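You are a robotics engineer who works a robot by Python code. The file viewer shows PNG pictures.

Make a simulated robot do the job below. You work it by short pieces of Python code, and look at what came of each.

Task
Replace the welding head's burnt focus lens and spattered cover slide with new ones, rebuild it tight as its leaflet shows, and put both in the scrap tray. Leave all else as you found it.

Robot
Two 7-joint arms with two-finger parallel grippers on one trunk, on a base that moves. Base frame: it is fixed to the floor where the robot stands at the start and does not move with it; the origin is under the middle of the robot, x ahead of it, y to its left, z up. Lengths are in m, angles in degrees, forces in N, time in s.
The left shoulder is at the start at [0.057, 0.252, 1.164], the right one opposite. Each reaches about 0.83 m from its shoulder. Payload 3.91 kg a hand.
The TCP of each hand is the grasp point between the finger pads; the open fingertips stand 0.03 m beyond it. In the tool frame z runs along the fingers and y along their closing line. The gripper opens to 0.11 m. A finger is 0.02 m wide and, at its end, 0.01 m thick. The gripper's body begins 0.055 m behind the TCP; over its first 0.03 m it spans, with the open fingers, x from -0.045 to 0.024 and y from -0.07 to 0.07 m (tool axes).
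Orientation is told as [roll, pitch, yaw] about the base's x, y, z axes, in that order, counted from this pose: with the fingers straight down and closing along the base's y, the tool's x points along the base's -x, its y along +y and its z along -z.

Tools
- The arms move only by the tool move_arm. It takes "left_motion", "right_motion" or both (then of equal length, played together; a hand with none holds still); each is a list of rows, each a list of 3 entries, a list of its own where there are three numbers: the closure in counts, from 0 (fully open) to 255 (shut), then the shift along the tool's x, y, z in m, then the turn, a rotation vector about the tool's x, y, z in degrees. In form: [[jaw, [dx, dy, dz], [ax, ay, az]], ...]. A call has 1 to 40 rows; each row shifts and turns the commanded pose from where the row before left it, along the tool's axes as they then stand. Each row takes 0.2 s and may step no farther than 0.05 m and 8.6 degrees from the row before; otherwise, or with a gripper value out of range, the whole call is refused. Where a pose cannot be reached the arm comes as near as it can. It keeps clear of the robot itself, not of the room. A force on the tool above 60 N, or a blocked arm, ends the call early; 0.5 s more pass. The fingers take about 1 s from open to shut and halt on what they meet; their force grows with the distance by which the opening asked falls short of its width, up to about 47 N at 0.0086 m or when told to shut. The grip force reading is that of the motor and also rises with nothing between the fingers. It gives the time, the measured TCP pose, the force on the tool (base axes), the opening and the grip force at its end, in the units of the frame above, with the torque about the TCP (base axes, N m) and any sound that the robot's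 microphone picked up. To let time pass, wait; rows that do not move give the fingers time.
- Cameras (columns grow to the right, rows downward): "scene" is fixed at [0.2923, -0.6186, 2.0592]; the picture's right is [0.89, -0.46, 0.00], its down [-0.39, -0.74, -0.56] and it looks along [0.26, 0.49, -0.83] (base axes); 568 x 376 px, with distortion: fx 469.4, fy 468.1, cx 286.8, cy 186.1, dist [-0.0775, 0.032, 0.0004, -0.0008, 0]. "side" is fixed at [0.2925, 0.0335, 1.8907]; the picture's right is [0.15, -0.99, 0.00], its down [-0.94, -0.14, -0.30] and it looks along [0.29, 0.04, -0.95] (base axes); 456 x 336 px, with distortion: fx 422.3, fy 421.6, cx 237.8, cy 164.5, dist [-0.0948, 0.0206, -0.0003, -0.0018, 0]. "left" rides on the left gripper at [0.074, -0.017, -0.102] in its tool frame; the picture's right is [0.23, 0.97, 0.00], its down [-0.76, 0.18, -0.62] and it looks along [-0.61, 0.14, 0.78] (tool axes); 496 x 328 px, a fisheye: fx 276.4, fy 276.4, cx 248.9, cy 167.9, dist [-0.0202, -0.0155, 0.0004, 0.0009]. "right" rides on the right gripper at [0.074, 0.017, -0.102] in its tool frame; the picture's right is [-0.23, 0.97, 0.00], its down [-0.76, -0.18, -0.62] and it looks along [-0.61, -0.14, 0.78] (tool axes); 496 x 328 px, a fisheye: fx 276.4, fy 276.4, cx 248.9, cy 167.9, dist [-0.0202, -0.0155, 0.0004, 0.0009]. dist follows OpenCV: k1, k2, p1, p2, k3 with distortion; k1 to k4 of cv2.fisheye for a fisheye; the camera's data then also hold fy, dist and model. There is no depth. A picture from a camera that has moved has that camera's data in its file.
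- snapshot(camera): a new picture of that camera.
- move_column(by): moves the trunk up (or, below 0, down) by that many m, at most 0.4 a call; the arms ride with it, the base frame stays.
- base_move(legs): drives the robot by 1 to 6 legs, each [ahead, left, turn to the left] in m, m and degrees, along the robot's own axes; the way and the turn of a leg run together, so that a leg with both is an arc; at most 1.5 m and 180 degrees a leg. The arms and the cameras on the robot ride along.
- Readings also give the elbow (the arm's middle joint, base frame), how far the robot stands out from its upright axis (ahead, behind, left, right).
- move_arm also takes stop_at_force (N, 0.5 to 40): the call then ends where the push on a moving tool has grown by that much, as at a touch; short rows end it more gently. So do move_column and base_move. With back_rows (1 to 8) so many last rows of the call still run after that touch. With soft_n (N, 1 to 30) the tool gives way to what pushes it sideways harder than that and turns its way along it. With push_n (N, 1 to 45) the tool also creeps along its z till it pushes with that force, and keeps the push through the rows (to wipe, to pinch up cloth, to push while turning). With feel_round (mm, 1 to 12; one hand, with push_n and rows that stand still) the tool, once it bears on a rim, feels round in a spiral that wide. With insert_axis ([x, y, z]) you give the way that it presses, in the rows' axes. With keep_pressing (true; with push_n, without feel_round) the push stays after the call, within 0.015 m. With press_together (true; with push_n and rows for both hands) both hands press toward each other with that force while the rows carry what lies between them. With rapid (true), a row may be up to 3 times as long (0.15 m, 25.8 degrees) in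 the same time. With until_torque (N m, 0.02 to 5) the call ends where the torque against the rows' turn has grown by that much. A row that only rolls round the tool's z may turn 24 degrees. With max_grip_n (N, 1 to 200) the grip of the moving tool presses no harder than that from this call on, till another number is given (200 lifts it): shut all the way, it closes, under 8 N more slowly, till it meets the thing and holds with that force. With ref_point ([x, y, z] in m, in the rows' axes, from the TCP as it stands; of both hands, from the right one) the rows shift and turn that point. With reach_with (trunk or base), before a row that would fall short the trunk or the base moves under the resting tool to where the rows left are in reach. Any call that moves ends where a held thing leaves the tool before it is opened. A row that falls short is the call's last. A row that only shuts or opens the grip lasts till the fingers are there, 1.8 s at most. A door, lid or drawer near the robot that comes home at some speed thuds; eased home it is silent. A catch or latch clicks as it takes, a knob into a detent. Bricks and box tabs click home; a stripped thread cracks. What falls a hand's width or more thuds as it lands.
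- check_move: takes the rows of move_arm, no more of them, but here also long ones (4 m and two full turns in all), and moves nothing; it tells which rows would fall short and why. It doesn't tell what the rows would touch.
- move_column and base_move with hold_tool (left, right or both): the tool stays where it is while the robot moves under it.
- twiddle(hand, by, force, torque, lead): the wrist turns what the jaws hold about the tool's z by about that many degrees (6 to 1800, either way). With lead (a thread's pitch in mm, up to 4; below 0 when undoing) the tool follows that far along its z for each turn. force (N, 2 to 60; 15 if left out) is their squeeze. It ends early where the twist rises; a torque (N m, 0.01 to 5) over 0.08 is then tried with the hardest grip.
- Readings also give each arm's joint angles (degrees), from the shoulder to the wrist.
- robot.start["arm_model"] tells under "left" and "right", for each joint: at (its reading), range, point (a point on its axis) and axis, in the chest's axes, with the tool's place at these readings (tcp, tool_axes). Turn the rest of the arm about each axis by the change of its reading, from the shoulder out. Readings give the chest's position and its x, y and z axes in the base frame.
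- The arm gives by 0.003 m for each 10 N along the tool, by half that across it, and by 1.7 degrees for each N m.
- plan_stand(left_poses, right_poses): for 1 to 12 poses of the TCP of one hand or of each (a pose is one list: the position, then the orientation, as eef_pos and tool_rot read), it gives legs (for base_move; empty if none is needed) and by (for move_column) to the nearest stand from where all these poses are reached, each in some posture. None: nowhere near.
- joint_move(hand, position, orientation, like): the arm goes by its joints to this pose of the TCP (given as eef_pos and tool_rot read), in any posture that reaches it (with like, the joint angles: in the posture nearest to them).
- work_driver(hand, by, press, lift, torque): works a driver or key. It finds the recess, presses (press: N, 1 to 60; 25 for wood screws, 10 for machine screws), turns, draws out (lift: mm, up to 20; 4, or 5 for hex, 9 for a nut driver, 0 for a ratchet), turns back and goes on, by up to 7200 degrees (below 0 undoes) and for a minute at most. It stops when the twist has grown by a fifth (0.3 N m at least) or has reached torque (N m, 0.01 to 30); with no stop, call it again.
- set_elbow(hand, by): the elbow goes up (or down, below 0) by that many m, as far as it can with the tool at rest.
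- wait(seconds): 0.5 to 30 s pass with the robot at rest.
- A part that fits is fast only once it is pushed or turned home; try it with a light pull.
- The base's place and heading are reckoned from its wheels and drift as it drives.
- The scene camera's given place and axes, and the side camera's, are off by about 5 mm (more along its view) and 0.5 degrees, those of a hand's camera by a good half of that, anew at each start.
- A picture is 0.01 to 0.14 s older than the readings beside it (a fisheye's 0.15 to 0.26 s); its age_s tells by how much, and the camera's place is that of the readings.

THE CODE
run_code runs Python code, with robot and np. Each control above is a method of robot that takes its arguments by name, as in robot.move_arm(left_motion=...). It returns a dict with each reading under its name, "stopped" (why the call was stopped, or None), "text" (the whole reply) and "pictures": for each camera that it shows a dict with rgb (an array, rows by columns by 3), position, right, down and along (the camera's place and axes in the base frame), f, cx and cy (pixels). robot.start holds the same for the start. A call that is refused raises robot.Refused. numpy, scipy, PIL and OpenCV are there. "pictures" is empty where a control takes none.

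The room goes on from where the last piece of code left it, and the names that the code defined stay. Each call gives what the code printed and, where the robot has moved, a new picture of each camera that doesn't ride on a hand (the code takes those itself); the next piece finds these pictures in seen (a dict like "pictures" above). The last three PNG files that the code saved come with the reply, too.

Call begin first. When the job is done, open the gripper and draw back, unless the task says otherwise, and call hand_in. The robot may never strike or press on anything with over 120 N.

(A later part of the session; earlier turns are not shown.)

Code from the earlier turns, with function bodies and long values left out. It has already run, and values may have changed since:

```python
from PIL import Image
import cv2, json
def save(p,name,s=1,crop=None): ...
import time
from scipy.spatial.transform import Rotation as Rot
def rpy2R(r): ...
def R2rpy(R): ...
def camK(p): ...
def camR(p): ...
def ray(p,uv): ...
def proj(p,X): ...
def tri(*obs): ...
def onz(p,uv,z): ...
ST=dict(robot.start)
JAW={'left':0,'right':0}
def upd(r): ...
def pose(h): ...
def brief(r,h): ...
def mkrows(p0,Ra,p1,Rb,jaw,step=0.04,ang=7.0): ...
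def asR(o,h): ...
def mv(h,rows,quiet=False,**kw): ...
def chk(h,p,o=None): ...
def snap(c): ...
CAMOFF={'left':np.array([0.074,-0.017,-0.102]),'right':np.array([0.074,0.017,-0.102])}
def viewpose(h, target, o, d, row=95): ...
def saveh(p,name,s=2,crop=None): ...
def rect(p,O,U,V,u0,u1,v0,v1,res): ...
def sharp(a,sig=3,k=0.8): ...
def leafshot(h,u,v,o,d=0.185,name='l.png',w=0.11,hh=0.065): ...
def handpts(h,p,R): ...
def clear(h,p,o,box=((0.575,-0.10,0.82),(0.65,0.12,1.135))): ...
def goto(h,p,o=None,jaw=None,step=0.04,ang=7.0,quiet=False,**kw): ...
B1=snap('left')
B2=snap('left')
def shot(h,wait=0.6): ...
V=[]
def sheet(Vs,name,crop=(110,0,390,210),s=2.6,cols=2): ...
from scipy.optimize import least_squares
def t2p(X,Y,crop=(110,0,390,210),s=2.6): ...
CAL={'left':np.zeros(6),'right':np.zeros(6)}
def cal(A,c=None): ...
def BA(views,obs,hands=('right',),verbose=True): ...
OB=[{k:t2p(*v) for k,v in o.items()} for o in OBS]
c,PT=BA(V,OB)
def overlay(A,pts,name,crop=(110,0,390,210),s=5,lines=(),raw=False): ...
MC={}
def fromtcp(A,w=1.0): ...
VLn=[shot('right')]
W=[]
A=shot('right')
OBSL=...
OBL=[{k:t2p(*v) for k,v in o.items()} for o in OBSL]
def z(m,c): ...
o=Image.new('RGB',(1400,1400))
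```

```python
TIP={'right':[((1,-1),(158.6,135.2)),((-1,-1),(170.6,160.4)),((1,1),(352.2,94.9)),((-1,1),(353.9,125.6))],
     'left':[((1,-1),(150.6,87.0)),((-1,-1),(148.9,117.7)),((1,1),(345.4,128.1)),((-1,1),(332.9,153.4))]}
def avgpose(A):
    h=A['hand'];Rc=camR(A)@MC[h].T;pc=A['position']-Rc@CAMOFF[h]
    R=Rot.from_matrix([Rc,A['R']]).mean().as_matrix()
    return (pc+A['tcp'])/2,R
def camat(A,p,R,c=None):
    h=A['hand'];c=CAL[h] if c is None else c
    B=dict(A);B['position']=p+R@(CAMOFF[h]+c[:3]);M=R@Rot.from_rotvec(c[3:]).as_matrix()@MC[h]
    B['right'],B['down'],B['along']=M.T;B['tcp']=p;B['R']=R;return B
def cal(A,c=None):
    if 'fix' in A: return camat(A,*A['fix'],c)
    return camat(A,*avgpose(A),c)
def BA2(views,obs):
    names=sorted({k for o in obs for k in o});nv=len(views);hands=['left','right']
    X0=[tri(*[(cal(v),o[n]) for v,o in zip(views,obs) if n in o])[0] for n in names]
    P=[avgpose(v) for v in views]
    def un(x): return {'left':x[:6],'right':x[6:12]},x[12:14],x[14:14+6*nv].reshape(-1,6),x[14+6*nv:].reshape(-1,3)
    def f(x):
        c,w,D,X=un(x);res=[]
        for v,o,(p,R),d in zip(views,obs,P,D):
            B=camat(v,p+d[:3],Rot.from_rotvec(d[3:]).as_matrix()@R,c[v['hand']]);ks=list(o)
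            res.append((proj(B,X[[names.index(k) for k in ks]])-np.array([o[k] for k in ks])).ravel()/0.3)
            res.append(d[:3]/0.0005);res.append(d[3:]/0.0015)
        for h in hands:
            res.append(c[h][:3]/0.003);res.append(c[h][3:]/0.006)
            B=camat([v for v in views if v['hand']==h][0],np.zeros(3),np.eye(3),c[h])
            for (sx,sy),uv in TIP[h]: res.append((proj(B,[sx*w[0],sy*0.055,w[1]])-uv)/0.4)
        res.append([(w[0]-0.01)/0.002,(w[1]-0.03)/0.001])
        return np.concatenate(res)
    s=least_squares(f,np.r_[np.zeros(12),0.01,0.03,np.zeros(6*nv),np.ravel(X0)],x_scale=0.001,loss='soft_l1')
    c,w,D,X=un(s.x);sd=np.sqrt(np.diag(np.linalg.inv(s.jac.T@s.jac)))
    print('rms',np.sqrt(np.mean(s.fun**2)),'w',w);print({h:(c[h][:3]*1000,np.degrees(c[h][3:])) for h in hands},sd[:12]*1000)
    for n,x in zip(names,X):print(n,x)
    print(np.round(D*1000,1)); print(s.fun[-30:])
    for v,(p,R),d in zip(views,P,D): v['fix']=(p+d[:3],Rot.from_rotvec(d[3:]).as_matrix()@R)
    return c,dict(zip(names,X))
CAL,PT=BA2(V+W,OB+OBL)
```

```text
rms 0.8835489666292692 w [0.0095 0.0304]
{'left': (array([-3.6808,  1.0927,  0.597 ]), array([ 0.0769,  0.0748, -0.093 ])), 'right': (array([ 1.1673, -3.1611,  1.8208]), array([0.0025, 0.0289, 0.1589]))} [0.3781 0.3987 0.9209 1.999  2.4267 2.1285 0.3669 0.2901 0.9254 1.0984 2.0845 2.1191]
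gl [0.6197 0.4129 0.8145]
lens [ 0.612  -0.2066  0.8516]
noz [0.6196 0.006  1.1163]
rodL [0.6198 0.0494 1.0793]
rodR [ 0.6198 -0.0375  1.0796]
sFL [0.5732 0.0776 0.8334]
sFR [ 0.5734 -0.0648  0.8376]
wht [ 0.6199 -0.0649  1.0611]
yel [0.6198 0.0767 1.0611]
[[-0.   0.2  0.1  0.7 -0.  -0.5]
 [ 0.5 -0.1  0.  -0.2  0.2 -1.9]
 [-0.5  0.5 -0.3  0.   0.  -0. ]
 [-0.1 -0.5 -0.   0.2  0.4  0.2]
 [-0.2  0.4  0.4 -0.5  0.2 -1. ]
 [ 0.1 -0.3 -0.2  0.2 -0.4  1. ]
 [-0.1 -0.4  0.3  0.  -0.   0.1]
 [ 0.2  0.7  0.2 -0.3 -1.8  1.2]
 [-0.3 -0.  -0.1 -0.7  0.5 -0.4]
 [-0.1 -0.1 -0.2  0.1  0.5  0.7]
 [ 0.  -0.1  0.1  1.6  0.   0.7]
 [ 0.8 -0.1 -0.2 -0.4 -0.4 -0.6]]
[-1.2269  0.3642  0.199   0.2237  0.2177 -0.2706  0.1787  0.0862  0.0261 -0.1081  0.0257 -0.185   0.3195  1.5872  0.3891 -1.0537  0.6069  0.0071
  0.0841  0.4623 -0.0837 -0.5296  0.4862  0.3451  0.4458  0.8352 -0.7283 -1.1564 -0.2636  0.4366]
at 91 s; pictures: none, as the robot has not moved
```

```python
def adopt(A,h):
    A['hand']=h;Rc=camR(A)@MC[h].T;A['R']=Rc;A['tcp']=A['position']-Rc@CAMOFF[h];return A
adopt(B1,'left');adopt(B2,'left')
o={'rodL':(510,265),'rodR':(953,335),'noz':(768,119),'yel':(354,338),'wht':(1060,440)}
def f(d):
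    B=camat(B1,B1['tcp']+d,B1['R']);return np.r_[np.concatenate([proj(B,PT[k])-t2p(*v,s=5) for k,v in o.items()]),d[2]/0.003]
s=least_squares(f,np.zeros(3),x_scale=0.001);print(s.x,s.fun);DR=s.x
for B in(B1,B2):B['fix']=(B['tcp']+DR,B['R'])
HC=np.array([0.6198,0.006,0])
def grid(A,O,U,Vv,u0,u1,v0,v1,res,name=None,step=0.01):
    im=rect(cal(A),np.array(O,float),np.array(U,float),np.array(Vv,float),u0,u1,v0,v1,res).copy()
    for u in np.arange(np.ceil(u0/step)*step,u1,step):
        X=int((u-u0)/res);cv2.line(im,(X,0),(X,12),(255,255,0),1);cv2.putText(im,'%d'%round(u*1000),(X-14,26),0,0.42,(255,255,0),1,cv2.LINE_AA)
        for v in np.arange(np.ceil(v0/step)*step,v1,step): cv2.circle(im,(X,int((v1-v)/res)),1,(255,0,255),-1)
    for v in np.arange(np.ceil(v0/step)*step,v1,step):
        Y=int((v1-v)/res);cv2.line(im,(0,Y),(12,Y),(255,255,0),1);cv2.putText(im,'%d'%round(v*1000),(14,Y+5),0,0.42,(255,255,0),1,cv2.LINE_AA)
    if name:Image.fromarray(im).save(name)
    return im
grid(B1,HC,[0,-1,0],[0,0,1],-0.1,0.1,0.95,1.13,0.00016,'a.png')
grid(B2,HC+[-0.028,0,0],[0,-1,0],[0,0,1],-0.1,0.1,0.87,1.06,0.00016,'b.png')
grid(W[0],HC+[0,0,1.052],[0,-1,0],[1,0,0],-0.1,0.1,-0.07,0.05,0.00016,'c.png')
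print(cal(B1)['position'],cal(B2)['position'])
# top plate corners
for nm,ob in {'FL':[(V[0],(166,368)),(W[0],(193,369)),(W[2],(221,819)),(W[3],(1057,729))],'BR':[(W[0],(559,290)),(W[2],(547,1003)),(V[1],(1259,378)),(V[4],(177,383))],'BL':[(W[1],(922,406)),(W[2],(359,745)),(W[3],(1212,757)),(V[2],(160,985))]}.items():
    print(nm,tri(*[(cal(v),t2p(*u)) for v,u in ob]))
```

```text
[ 0.0023  0.0008 -0.0006] [ 0.3585 -0.8188  0.2703 -0.1454  0.3177  1.0825 -0.8332  0.1076 -0.1701 -0.3154 -0.1902]
[0.3617 0.0319 1.1302] [0.3586 0.0296 1.0008]
FL (array([0.5944, 0.0549, 1.0659]), [array([-6.8, -8.5]), array([-2.5,  4.5]), array([-1. ,  4.2]), array([-1.6,  3.2])])
BR (array([ 0.6457, -0.0479,  1.0546]), [array([ 0.4, -0.4]), array([ 0.1, -0.1]), array([-0.3,  0.3]), array([0.3, 0.2])])
BL (array([0.6465, 0.0599, 1.0529]), [array([ 0. , -0.1]), array([ 0.2, -0.1]), array([-0. , -0.1]), array([0.2, 0.3])])
at 91 s; pictures: a.png, b.png, c.png
```

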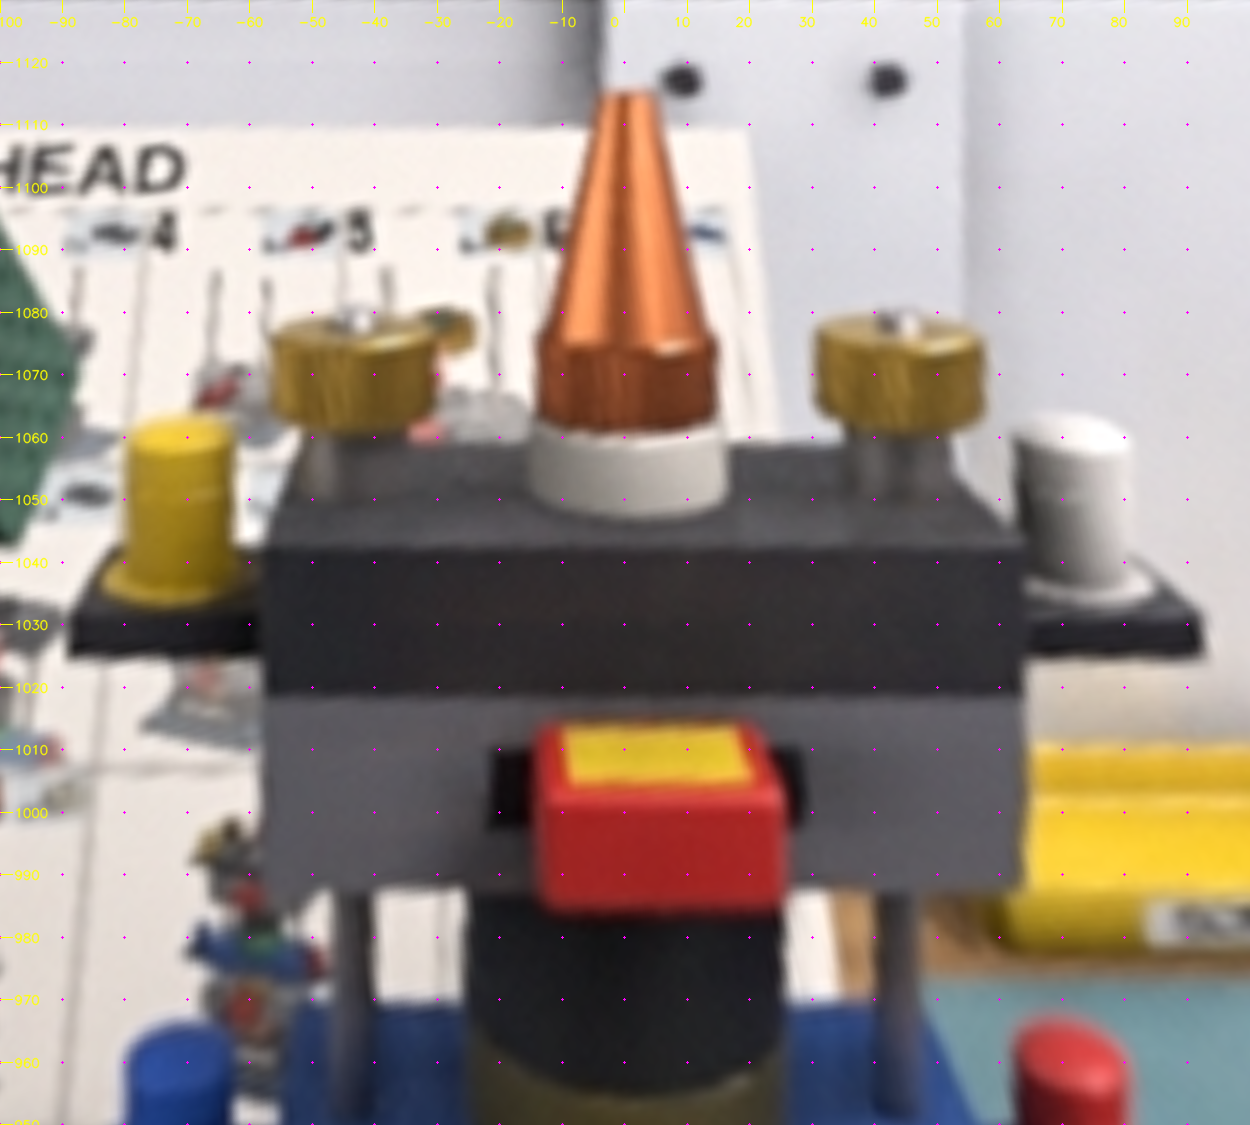

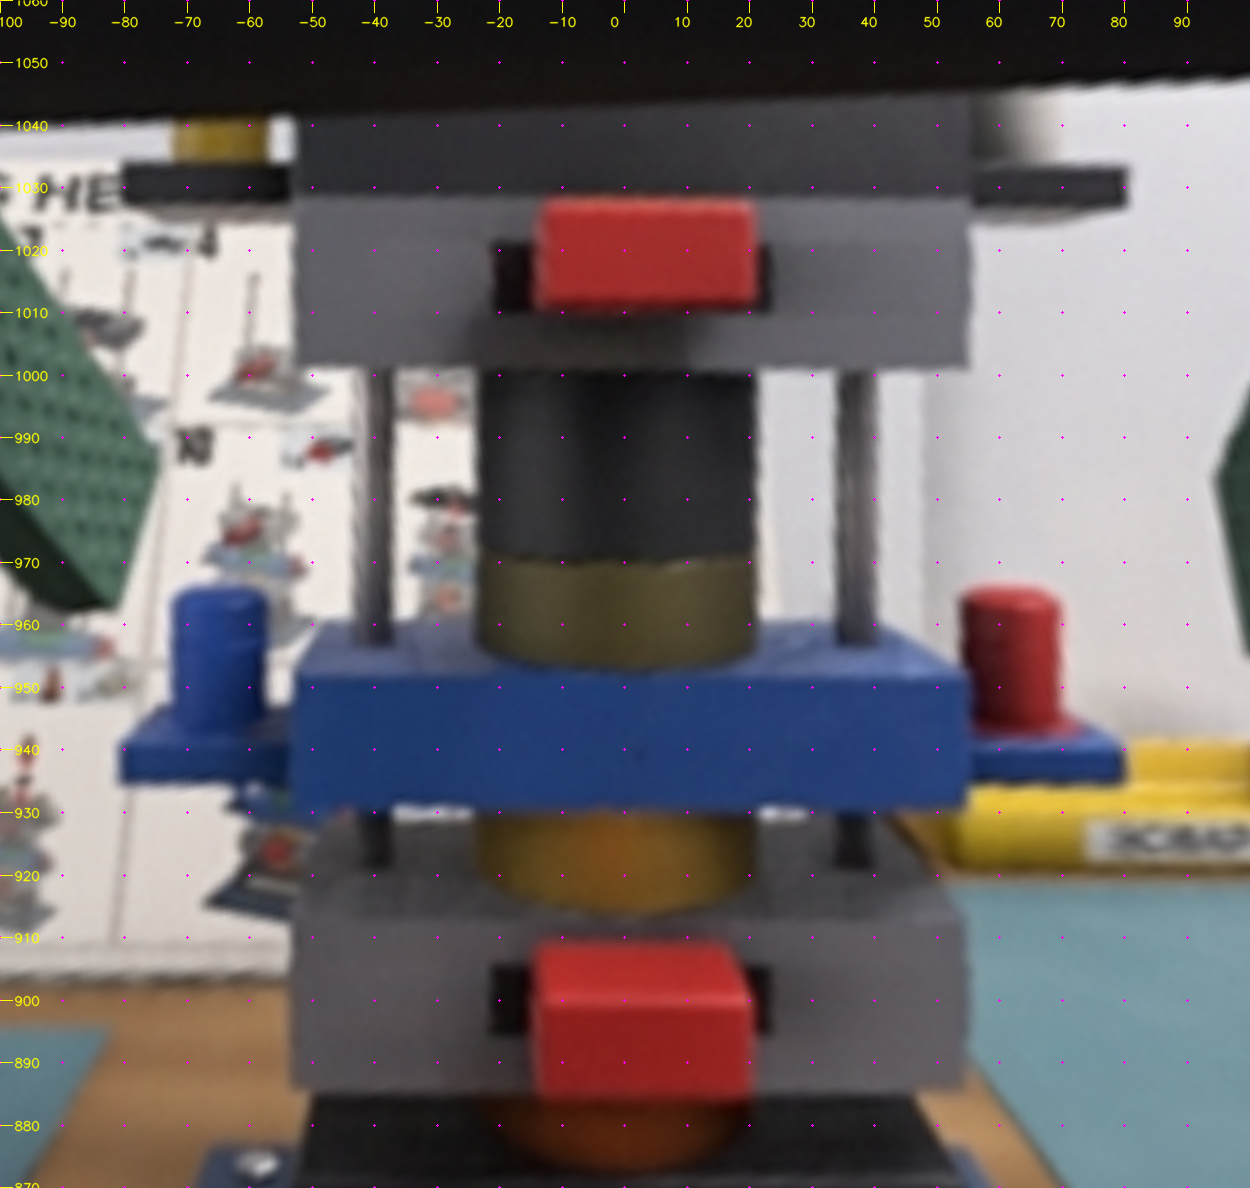

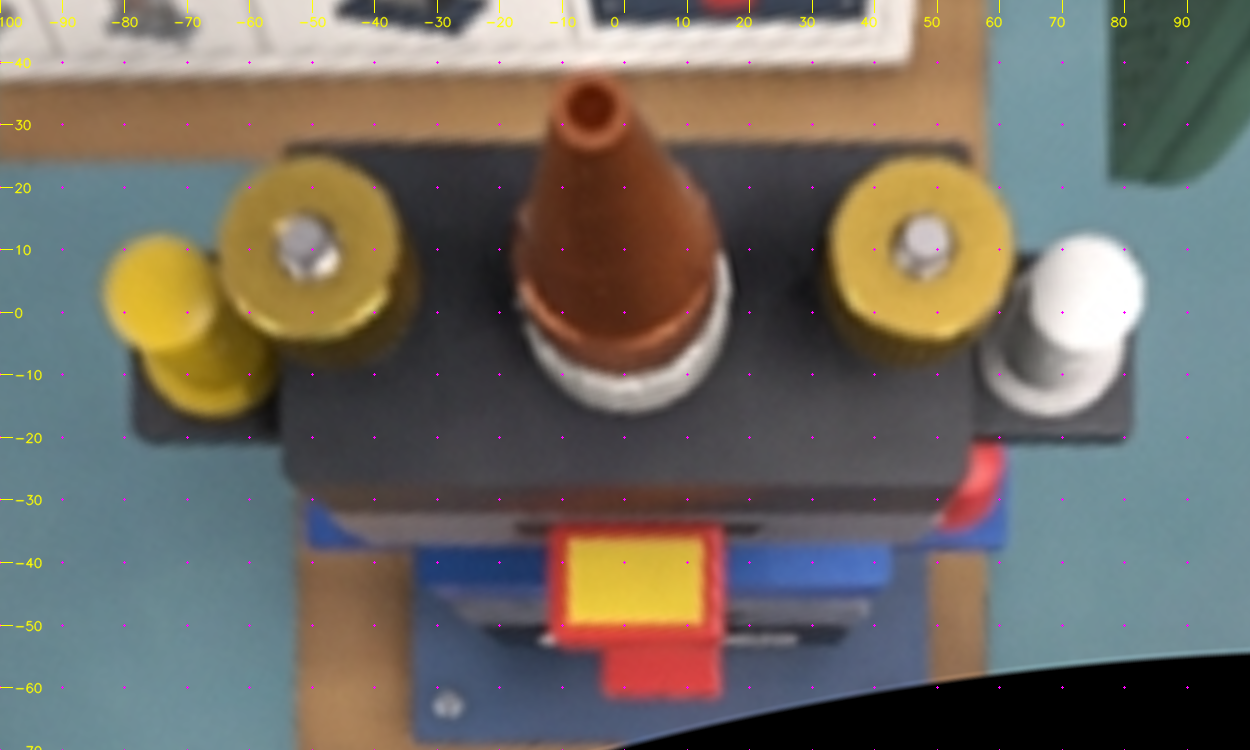

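```python
from scipy.ndimage import map_coordinates
RODL=np.array([0.6198,0.0494]);RODR=np.array([0.6198,-0.0375])
def fitcirc(A,c,z,r,search=0.004,arcs=None,fitr=0.0):
    # circle of radius r in the plane z (base frame), by radial colour gradient
    B=cal(A);img=cv2.GaussianBlur(A['rgb'].astype(np.float32),(0,0),0.5)
    th=np.radians(np.arange(0,360,5.)) if arcs is None else np.radians(np.concatenate([np.arange(a,b,3.) for a,b in arcs]))
    n=np.c_[np.cos(th),np.sin(th),0*th]
    def sc(x,y,rr):
        C=np.array([x,y,z]);a=proj(B,C+n*(rr+0.0005));b=proj(B,C+n*(rr-0.0005))
        d=np.array([map_coordinates(img[...,k],[a[:,1],a[:,0]],order=1)-map_coordinates(img[...,k],[b[:,1],b[:,0]],order=1) for k in range(3)])
        return np.mean(np.sqrt(np.linalg.norm(d,axis=0)))
    best=(c[0],c[1],r)
    for st,rg in((0.0005,search),(0.0001,0.0005)):
        g=np.arange(-rg,rg+1e-9,st);rs=[best[2]] if not fitr else best[2]+np.arange(-min(fitr,rg),min(fitr,rg)+1e-9,st)
        best=max(((best[0]+dx,best[1]+dy,rr) for dx in g for dy in g for rr in rs),key=lambda t:sc(*t))
    return np.array(best)
def circ(c,z,r):
    th=np.radians(np.arange(0,361,10.));return np.c_[c[0]+r*np.cos(th),c[1]+r*np.sin(th),z+0*th]
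def rel(h,d,rot=(0,0,0),jaw=None,n=1,quiet=True,**kw):
    # shift by d and turn by rot, both in base axes, from the commanded pose
    p0,Ra=pose(h);Rb=Rot.from_rotvec(np.radians(rot)).as_matrix()@Ra;d=np.array(d,float)
    L=np.linalg.norm(d);a=np.linalg.norm(rot)
    rows=mkrows(p0,Ra,p0+d,Rb,JAW[h] if jaw is None else jaw,min(0.04,L/n+1e-9) if L>0 else 1,min(8,a/n+1e-9) if a>0 else 8)
    return mv(h,rows,quiet,**kw)
def jaw(h,j,n=1,quiet=True,**kw): return mv(h,[[int(j),[0,0,0],[0,0,0]]]*n,quiet,**kw)
def J(w): return int(round(255*(1-w/0.11)))
def cropat(A,X,half=(60,45)):
    u,v=proj(cal(A),X);u=int(u);v=int(v);return (u-half[0],v-half[1],u+half[0],v+half[1])
goto('left',[*RODL,1.16],[0,0,90],jaw=J(0.045),quiet=True)
goto('left',[*RODL,1.12],[0,0,90],step=0.015)
A=shot('left');B=cal(A);c=fitcirc(A,RODL,1.0765,0.0135,arcs=[(0,200),(340,360)],fitr=0.001);print(c,B['tcp'],R2rpy(B['R']))
overlay(A,[[*RODL,1.0795]],'a.png',crop=cropat(A,[*RODL,1.08],(90,65)),s=7,lines=[circ(c,1.0765,c[2])])
```

```text
t=92.4 left pos=[0.6211 0.0495 1.1178] rot=[-0.1, -0.4, 90.3] F=[-0.8, 0.0, 0.1] T=[0.02, 0.02, 0.0] open=0.0451 grip=0.1 stop=None
   | left joints allow a turn about the tool's z of: [330.0, -30.0]
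[0.6203 0.0511 0.0132] [0.6206 0.0495 1.1184] [-0.0964 -0.3128 90.2615]
at 93 s; pictures: scene, side, a.png
```

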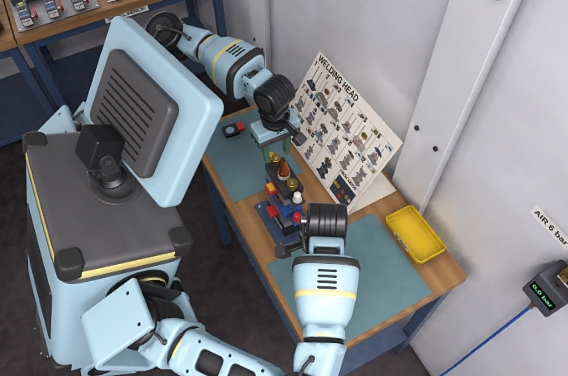

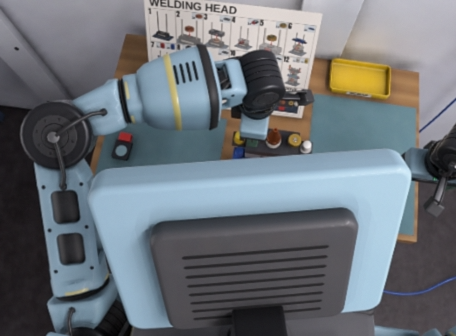

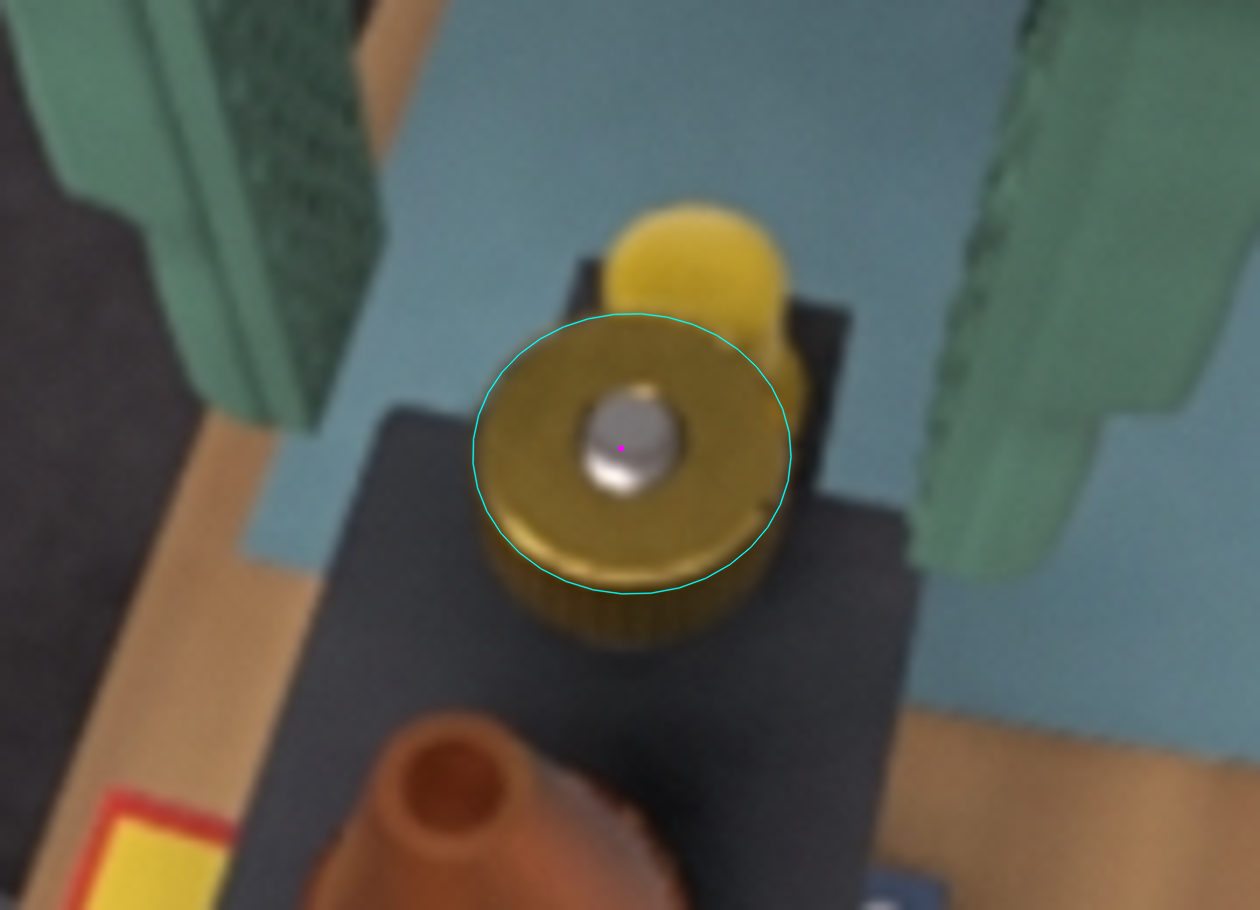

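```python
N1=[A]
for yw in(45,135):
    goto('left',[*RODL,1.12],[0,0,yw],quiet=True);N1.append(shot('left'))
for A in N1:
    B=cal(A);print(B['tcp'],R2rpy(B['R']),fitcirc(A,RODL,1.0765,0.0132,search=0.003),fitcirc(A,RODL,1.078,0.0131,search=0.003))
goto('left',[*RODL,1.12],[0,0,90],quiet=True)
jaw('left',255)
r=rel('left',[0,0,-0.016],n=16,stop_at_force=2,quiet=False)
r=upd(robot.wait(seconds=0.6));brief(r,'left');A=shot('left');print(cal(A)['tcp'])
rel('left',[0,0,0.012],quiet=False)
```

```text
OFF 0.002 6.0
t=98.2 left pos=[0.6215 0.0498 1.1191] rot=[0.0, 0.2, 129.0] F=[0.3, -0.7, 0.4] T=[-0.06, -0.01, 0.02] open=0.0451 grip=0.1 stop=None
   | left hand out of reach, approached as far as the arm can: row 13 (row 13: joint 1, 7 at its end (1 is at the shoulder); short by 0.001 m and 6.0 degrees)
   | left joints allow a turn about the tool's z of: [360.0, 0.0]
[0.6206 0.0495 1.1184] [-0.0964 -0.3128 90.2615] [0.6202 0.0516 0.0132] [0.6204 0.0509 0.0131]
[0.6199 0.0505 1.1208] [ 0.1173  0.1992 44.9374] [0.6203 0.0505 0.0132] [0.6199 0.0499 0.0131]
[0.6199 0.0503 1.1191] [  0.0122   0.1869 128.791 ] [0.6194 0.0513 0.0132] [0.62   0.0508 0.0131]
t=104.2 left pos=[0.6195 0.0485 1.1105] rot=[0.2, -0.2, 89.9] F=[1.2, -0.4, -0.4] T=[0.0, 0.03, 0.01] open=0.0002 grip=26.7 stop=stopped in row 12 (left hand): the force on the tool changed by as much as was asked; the commanded pose now lies on the row's line, as far along as the tool got
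   | left joints allow a turn about the tool's z of: [330.0, -30.0]
   | stopped in row 12 (left hand): the force on the tool changed by as much as was asked; the commanded pose now lies on the row's line, as far along as the tool got
t=104.8 left pos=[0.6195 0.0485 1.1105] rot=[0.2, -0.2, 89.9] F=[-0.1, 0.4, -1.0] T=[-0.01, 0.0, 0.02] open=0.0002 grip=26.8 stop=None
[0.6191 0.0483 1.1108]
t=106.1 left pos=[0.621  0.0481 1.1223] rot=[0.2, -0.2, 89.9] F=[0.7, 0.5, 0.6] T=[0.01, 0.01, 0.0] open=0.0002 grip=26.5 stop=None
   | left joints allow a turn about the tool's z of: [330.0, -30.0]
at 106 s; pictures: scene, side
```

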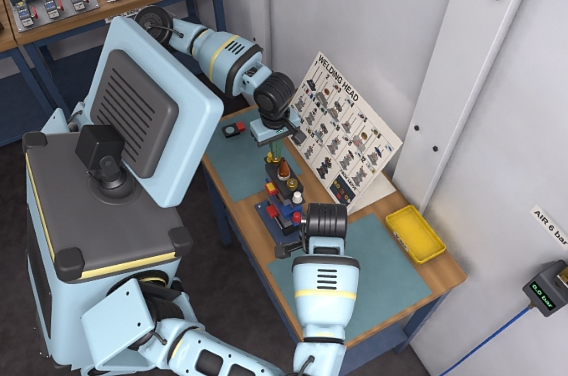

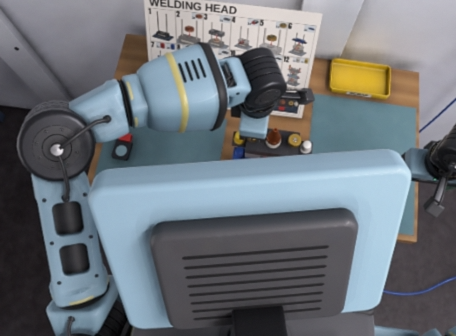

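```python
RODL=np.array([0.6200,0.0503])
def fmean(h,s=0.6):
    r=upd(robot.wait(seconds=s));return np.array(r[h+'_force']),np.array(r[h+'_ft_torque'])
jaw('left',J(0.037))
goto('left',[*RODL,1.12],[0,0,40],quiet=True)
goto('left',[*RODL,1.0965],[0,0,40],step=0.008,quiet=False)
print(fmean('left'))
r=jaw('left',255,max_grip_n=35,quiet=False);print(fmean('left',1.0),ST['left_opening'],ST['left_grip_force'])
A=shot('left');overlay(A,[[*RODL,1.080]],'a.png',crop=cropat(A,[*RODL,1.08],(90,65)),s=7,lines=[circ(RODL,1.078,0.0132)])
```

```text
t=109.9 left pos=[0.6198 0.0505 1.0963] rot=[-0.3, 0.2, 40.1] F=[-0.5, -0.9, -0.9] T=[-0.01, -0.01, -0.01] open=0.0368 grip=0.0 stop=None
   | left joints allow a turn about the tool's z of: [280.0, -90.0]
(array([-0.3,  0.2, -0.3]), array([ 0.02, -0.02,  0.01]))
t=111.6 left pos=[0.6199 0.0502 1.0963] rot=[-0.3, 0.2, 40.1] F=[0.8, 0.5, -0.2] T=[0.0, 0.03, 0.02] open=0.0258 grip=28.3 stop=None
   | left joints allow a turn about the tool's z of: [280.0, -90.0]
(array([ 0.8,  0.5, -0.2]), array([ 0.  ,  0.  , -0.01])) 0.0258 28.5
at 113 s; pictures: scene, side, a.png
```

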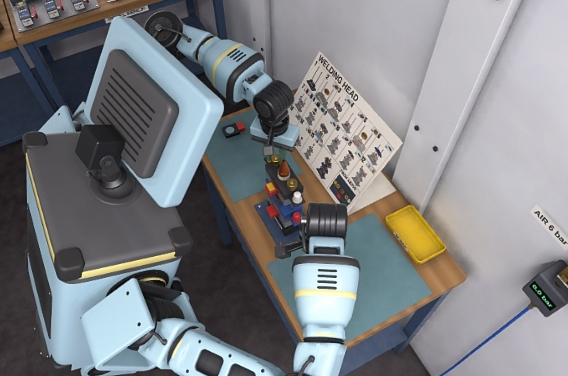

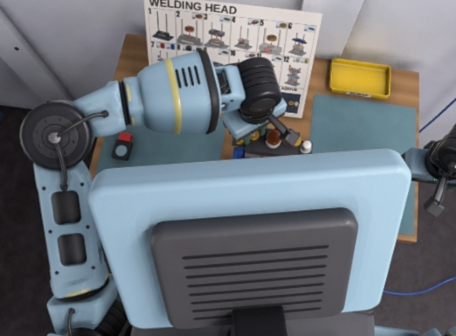

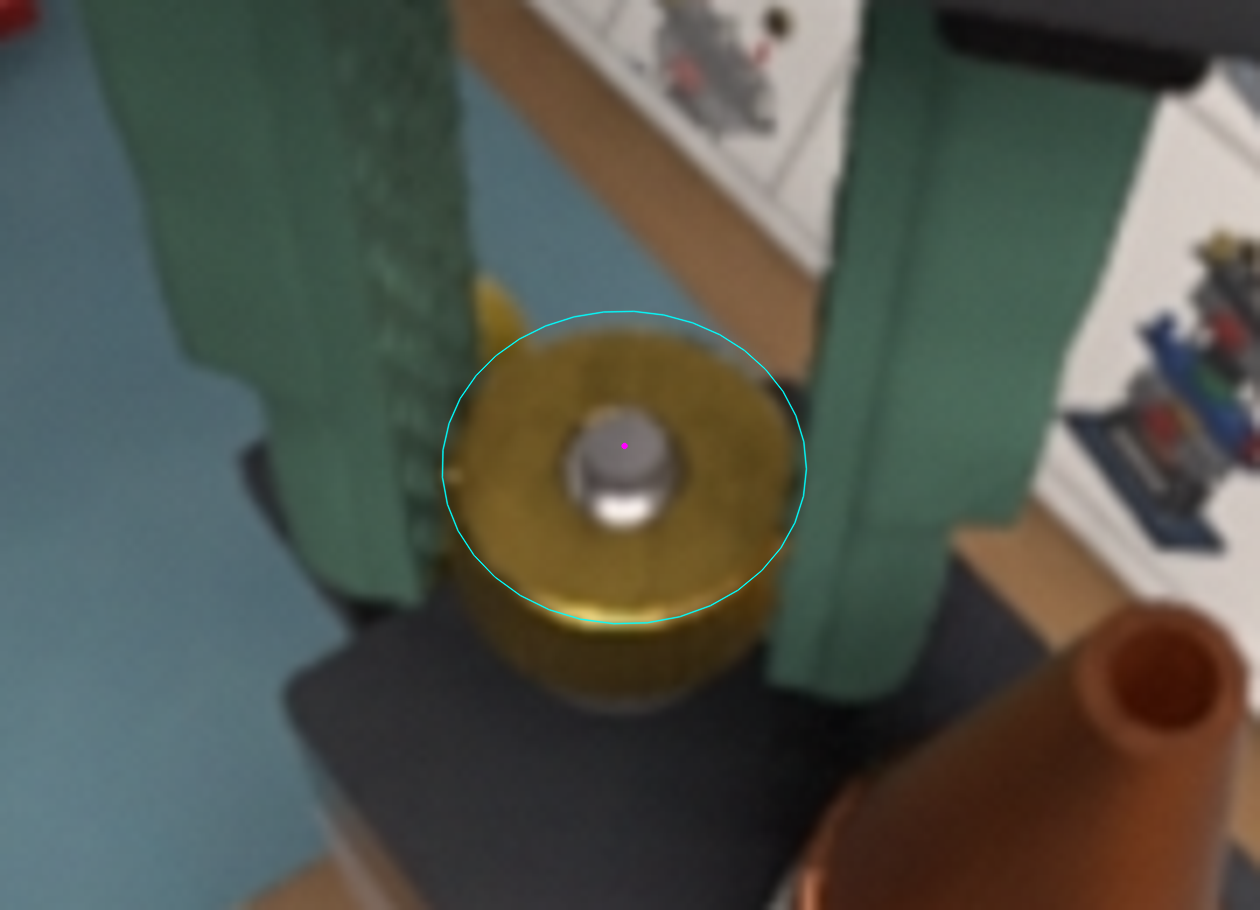

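```python
def roll(h,deg,dz=0,j=None,n=1,**kw):
    # deg>0: counter-clockwise seen from above; dz>0: up (tool pointing down)
    return mv(h,[[JAW[h] if j is None else j,[0,0,-dz/n],[0,0,-deg/n]]]*n,True,**kw)
jaw('left',255,max_grip_n=200)
for d in [0.5,0.5,0.5,0.5,1,1,2,2,4,4,8,8,16,16,16]:
    r=roll('left',d);F,T=fmean('left',0.5);print(ST['left_tool_rot'][2],ST['left_eef_pos'],F,T,ST['left_opening'],ST['left_grip_force'],[l for l in r['text'].split('\n') if 'sound' in l or 'heard' in l])
```

```text
40.1 [0.6199, 0.0502, 1.0963] [0.  0.7 0.1] [-0.02  0.    0.03] 0.0255 45.9 []
40.9 [0.6199, 0.0501, 1.0963] [ 0.1 -0.7 -3.2] [ 0.03 -0.02  0.  ] 0.0255 46.3 []
41.4 [0.6199, 0.0502, 1.0963] [-0.9 -2.3 -1. ] [-0.02  0.04 -0.04] 0.0255 45.6 []
41.7 [0.62, 0.0502, 1.0963] [-0.9  0.1  0.4] [-0.01  0.02 -0.08] 0.0254 45.2 []
42.8 [0.6201, 0.0503, 1.0963] [-0.7  1.  -0.7] [-0.05  0.01 -0.11] 0.0254 45.0 []
43.4 [0.6202, 0.0504, 1.0964] [0.1 0.5 0.1] [-0.02 -0.01 -0.14] 0.0254 44.9 []
45.1 [0.6202, 0.0504, 1.0964] [ 0.1  0.7 -0.4] [ 0.02  0.   -0.27] 0.0254 45.0 []
47.2 [0.6203, 0.0505, 1.0964] [ 0.   0.8 -0.6] [-0.02 -0.02 -0.3 ] 0.0256 45.2 []
51.2 [0.6202, 0.0504, 1.0965] [-1.4 -0.8  0. ] [ 0.03 -0.01 -0.39] 0.0252 46.3 []
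55.3 [0.6201, 0.0503, 1.0965] [ 1.1  2.2 -0.1] [ 0.05  0.   -0.35] 0.0253 45.5 []
63.3 [0.6201, 0.0504, 1.0965] [-0.3  0.4  0.6] [-0.01 -0.04 -0.23] 0.0253 45.9 []
71.7 [0.6201, 0.0504, 1.0965] [-1.2  0.5  0.1] [ 0.    0.03 -0.13] 0.0253 45.4 []
88.0 [0.6199, 0.0504, 1.0966] [-0.5 -0.2  0.3] [-0.01 -0.04 -0.02] 0.0253 45.4 []
103.8 [0.6198, 0.0504, 1.0967] [-0.9  0.3  0.3] [-0.01  0.02 -0.05] 0.0253 45.6 []
120.0 [0.6198, 0.0504, 1.0967] [-0.4  0.7 -0.4] [-0.03 -0.02  0.  ] 0.0253 45.7 []
at 129 s; pictures: scene, side
```

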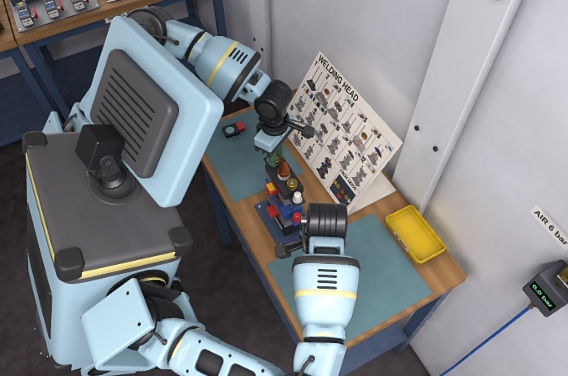

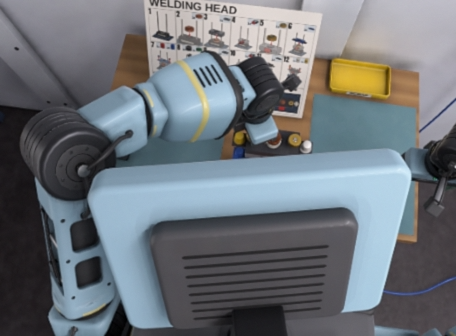

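```python
def extra(r): return [l for l in r['text'].split('\n') if not (l.startswith('left_') or l.startswith('right_') or l.split(':')[0] in('time','trunk travel left (down, up)','robot x, y, heading','stands out','chest position','chest axes') or 'joints allow' in l)]
def undo(h,n,stroke=80,pitch=0.0015,log=None):
    for i in range(n):
        jaw(h,J(0.034));r1=roll(h,-stroke,n=4)
        r2=jaw(h,255,max_grip_n=25)
        r3=roll(h,stroke,dz=pitch*stroke/360,n=5);F0,T0=fmean(h,0.5);z0=ST[h+'_eef_pos'][2]
        r4=roll(h,0,dz=0.0012);F,T=fmean(h,0.5);z1=ST[h+'_eef_pos'][2]
        print(i,ST[h+'_eef_pos'],ST[h+'_tool_rot'],'F0',F0,'Tz',T0[2],'pull',F[2],'dz',round(z1-z0,4),ST[h+'_opening'],extra(r1)+extra(r2)+extra(r3)+extra(r4))
        if F[2]>-1.5 and z1-z0>0.0007: print('FREE?');return True
        roll(h,0,dz=-0.0012)
        if np.linalg.norm(F0)>12 or abs(T0[2])>0.2: print('CHECK');return False
    return False
undo('left',6)
```

```text
0 [0.6199, 0.0501, 1.0965] [0.0, 0.4, 120.1] F0 [0.2 0.4 0. ] Tz 0.06 pull -3.7 dz 0.0 0.0256 []
1 [0.6203, 0.0509, 1.0969] [-0.1, 0.3, 119.9] F0 [-0.1 -0.4 -0.2] Tz 0.02 pull -3.2 dz 0.0 0.0263 []
2 [0.6202, 0.0493, 1.0975] [0.1, 0.4, 120.1] F0 [ 2.3 -0.1  1.1] Tz 0.02 pull -4.0 dz 0.0 0.026 []
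3 [0.6203, 0.0513, 1.0981] [0.0, 0.3, 120.3] F0 [ 2.3 -0.9  0.5] Tz 0.02 pull -2.0 dz 0.0 0.0256 []
4 [0.6196, 0.0514, 1.0976] [0.0, 0.2, 120.1] F0 [ 1.6 -1.3 -0.3] Tz 0.04 pull -1.3 dz 0.0 0.026 []
5 [0.6202, 0.0515, 1.0992] [0.2, 0.3, 119.7] F0 [-0.3  0.6 -0.7] Tz 0.02 pull -3.3 dz 0.0 0.0261 []
at 166 s; pictures: scene, side
```

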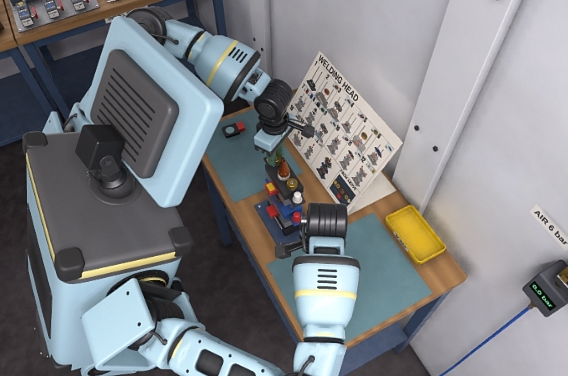

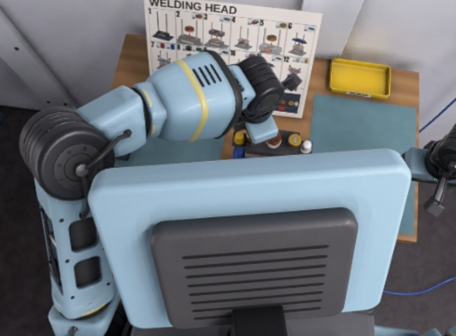

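```python
A=shot('left');overlay(A,[[*RODL,1.080]],'a.png',crop=cropat(A,[*RODL,1.08],(90,65)),s=5,lines=[circ(RODL,1.0795,0.0132)])
def undo(h,n,stroke=80,pitch=0.0015):
    for i in range(n):
        jaw(h,J(0.034));r1=roll(h,-stroke,n=4)
        r2=jaw(h,255,max_grip_n=25)
        r3=roll(h,stroke,dz=pitch*stroke/360,n=5);F0,T0=fmean(h,0.5);z0=ST[h+'_eef_pos'][2]
        r4=roll(h,0,dz=0.002);F,T=fmean(h,0.6);z1=ST[h+'_eef_pos'][2]
        print(i,ST[h+'_eef_pos'],ST[h+'_tool_rot'],'F0',F0,'Tz',T0[2],'pull',F[2],'dz',round(z1-z0,4),ST[h+'_opening'],extra(r1)+extra(r2)+extra(r3)+extra(r4))
        if F[2]>-2.2: print('FREE?');return True
        roll(h,0,dz=-0.002)
        if np.linalg.norm(F0)>12 or abs(T0[2])>0.2: print('CHECK');return False
    return False
undo('left',9)
A=shot('left');overlay(A,[[*RODL,1.080]],'b.png',crop=cropat(A,[*RODL,1.08],(90,65)),s=5)
```

```text
0 [0.6202, 0.0507, 1.0991] [0.3, 0.2, 119.9] F0 [-0.3 -2.1 -3.3] Tz 0.05 pull -7.9 dz 0.0 0.0257 []
1 [0.6205, 0.0511, 1.101] [0.3, 0.2, 119.8] F0 [-0.9 -0.3 -0.3] Tz 0.03 pull -9.0 dz 0.0002 0.0257 []
2 [0.6208, 0.0504, 1.1013] [0.2, 0.4, 120.3] F0 [ 0.5 -3.3  0.3] Tz 0.03 pull -2.2 dz 0.0 0.0261 []
3 [0.6197, 0.0516, 1.1004] [0.1, 0.3, 119.9] F0 [-1.3 -1.6 -2.6] Tz 0.01 pull -10.1 dz 0.0 0.0254 []
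4 [0.6207, 0.0499, 1.1019] [0.2, 0.3, 119.7] F0 [ 3.4 -1.3  0.1] Tz 0.04 pull -3.8 dz 0.0 0.0259 []
5 [0.6208, 0.0512, 1.1011] [0.2, 0.0, 120.0] F0 [ 0.2 -0.2 -0.5] Tz 0.02 pull -7.2 dz 0.0 0.0259 []
6 [0.62, 0.051, 1.1022] [0.3, 0.3, 120.1] F0 [-3.6  0.3 -2.4] Tz 0.03 pull -9.5 dz 0.0001 0.0256 []
7 [0.6214, 0.0491, 1.1041] [0.0, 0.3, 120.3] F0 [ 1.8 -2.   0.6] Tz 0.02 pull -4.4 dz 0.0 0.0259 []
8 [0.6188, 0.0509, 1.1036] [0.0, 0.2, 119.7] F0 [-0.1  0.2  0.3] Tz 0.03 pull -5.4 dz 0.0 0.026 []
at 231 s; pictures: scene, side, a.png, b.png
```

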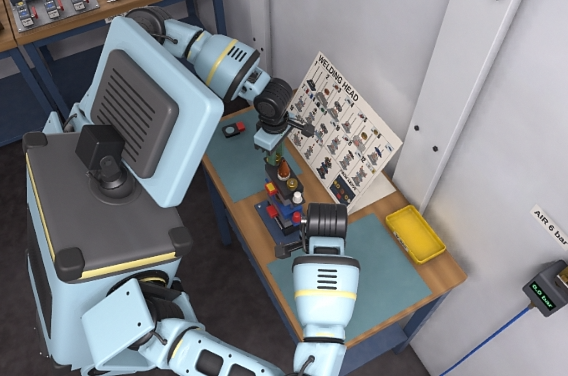

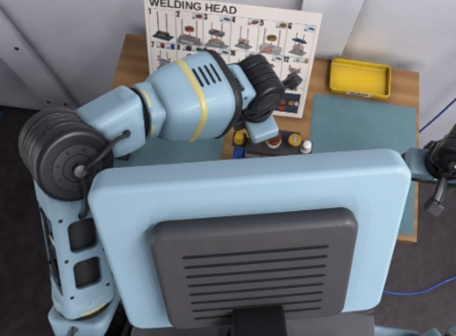

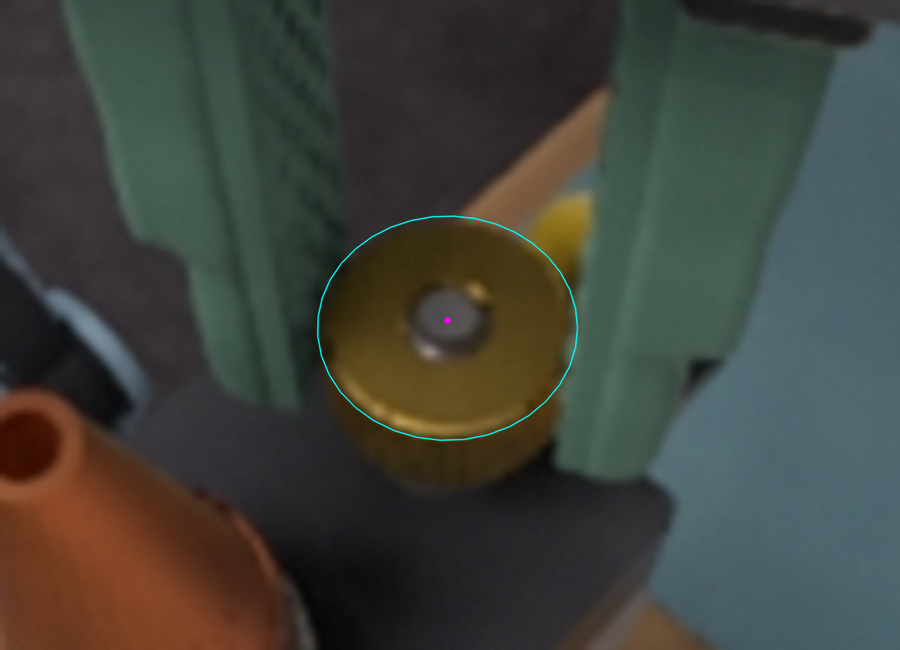

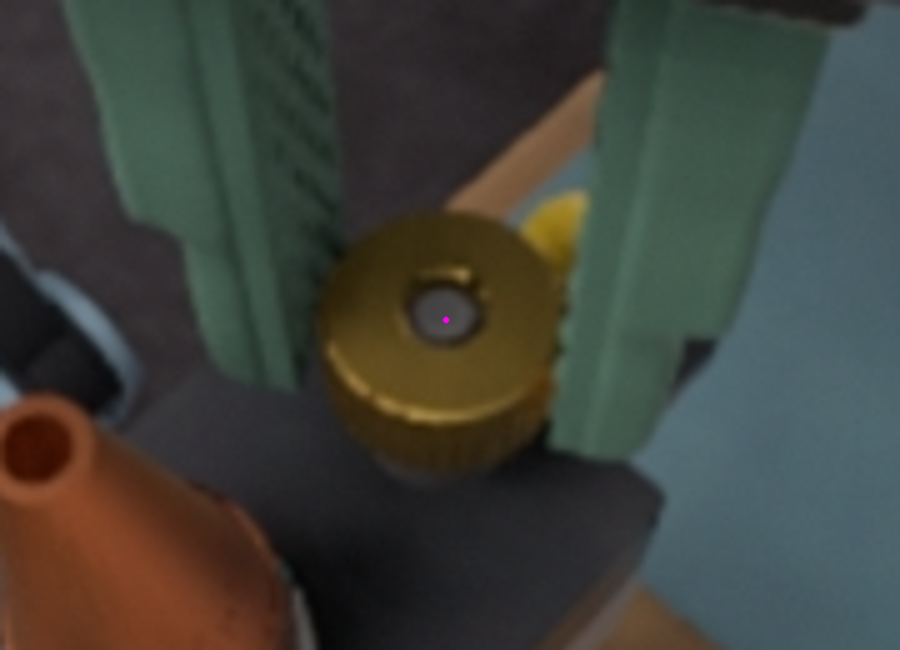

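```python
def nutz(A,rod,z0):
    B=cal(A);v=np.r_[rod,z0]-B['position'];a=np.degrees(np.arctan2(v[1],v[0]))
    c=fitcirc(A,rod,z0,0.0127,search=0.003,arcs=[(a-60,a+60),(a+125,a+235)])
    d=np.r_[c[:2],z0]-B['position'];t=(v[:2]@d[:2])/(d[:2]@d[:2]);P=B['position']+t*d
    return P[2],P[:2]-rod
NZ=1.081
t0=time.time()
def undo2(h,rod,n,yaw1,z,stroke=80,pitch=0.001):
    # z: height of the nut's top
    for i in range(n):
        if i%4==0:
            A=shot(h);zz,e=nutz(A,rod,z);print('nut top',round(zz,4),e,'tcp',cal(A)['tcp']);z=0.5*z+0.5*zz if abs(zz-z)<0.004 else z
            jaw(h,J(0.034));goto(h,[*rod,z+0.019],[0,0,yaw1-stroke],ang=8.5,quiet=True);r1=None
        else:
            jaw(h,J(0.034));roll(h,-stroke,n=4)
        r2=jaw(h,255,max_grip_n=25)
        r3=roll(h,stroke,dz=pitch*stroke/360,n=5);F0,T0=fmean(h,0.5);z+=pitch*stroke/360
        r4=roll(h,0,dz=0.002);F,T=fmean(h,0.5);up=0.002
        if F[2]>-2.5: roll(h,0,dz=0.0015);F,T=fmean(h,0.6);up+=0.0015
        print(i,ST[h+'_eef_pos'],'F0',F0,'Tz',T0[2],'pull',F[2],up,ST[h+'_opening'],extra(r2)+extra(r3)+extra(r4))
        if F[2]>-2.2: print('FREE?');return True,z
        roll(h,0,dz=-up)
        if np.linalg.norm(F0)>12 or abs(T0[2])>0.2: print('CHECK');return False,z
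    return False,z
fr,NZ=undo2('left',RODL,16,120,NZ);print(time.time()-t0,NZ)
A=shot('left');overlay(A,[[*RODL,1.080]],'b.png',crop=cropat(A,[*RODL,1.08],(90,65)),s=5,lines=[circ(RODL,NZ,0.0127)])
```

```text
nut top 1.0815 [-0.0002 -0.0002] tcp [0.6193 0.0506 1.104 ]
0 [0.6207, 0.0497, 1.1018] F0 [-3.3  1.2  0.6] Tz -0.02 pull -6.7 0.0035 0.0254 []
1 [0.6203, 0.0517, 1.1013] F0 [-1.9  1.1  2.9] Tz -0.02 pull -4.7 0.002 0.026 []
2 [0.6199, 0.051, 1.104] F0 [ 0.8 -0.2 -0.4] Tz 0.0 pull -0.3 0.0035 0.0259 []
FREE?
16.662426710128784 1.0819032922529221
at 253 s; pictures: scene, side, b.png
```

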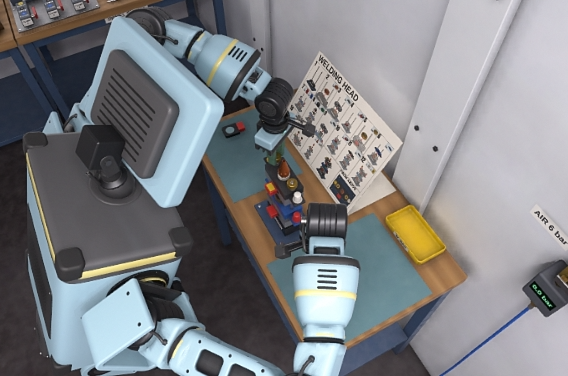

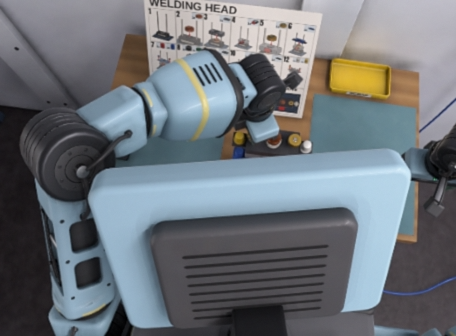

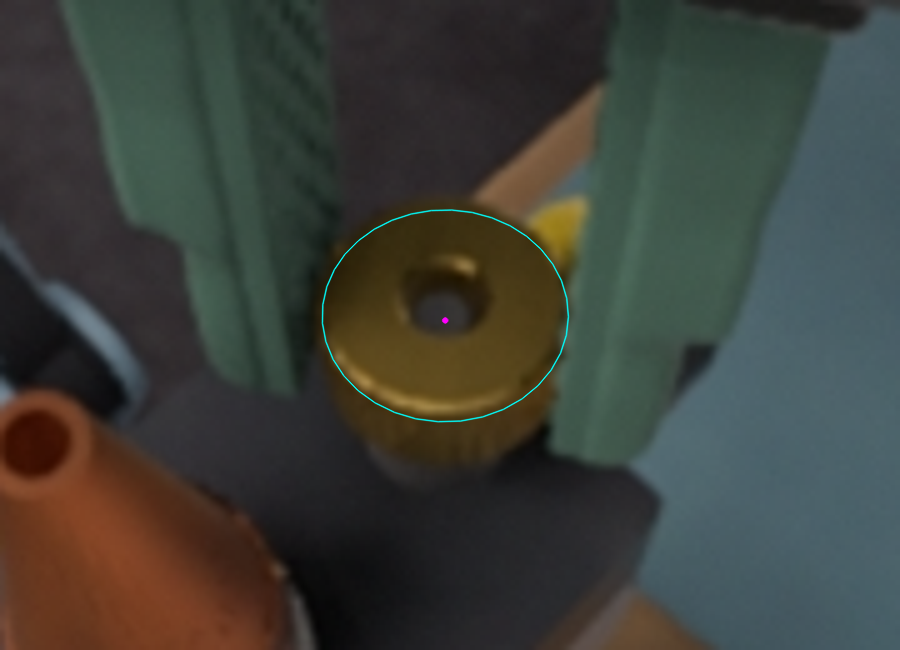

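```python
r=rel('left',[0,0,0.016],n=8,stop_at_force=6,quiet=False)
NUTL_hold=shot('left');A=NUTL_hold
overlay(A,[[*RODL,1.080]],'b.png',crop=cropat(A,[*RODL,1.09],(90,65)),s=6)
print(cal(A)['tcp'],ST['left_force'])
```

```text
t=254.8 left pos=[0.6219 0.0502 1.1209] rot=[0.2, 0.0, 120.1] F=[-1.3, 0.3, -0.2] T=[0.03, -0.01, 0.03] open=0.0259 grip=21.8 stop=None
   | left joints allow a turn about the tool's z of: [360.0, 0.0]
[0.6207 0.0501 1.121 ] [0.8, 0.1, -0.8]
at 255 s; pictures: scene, side, b.png
```

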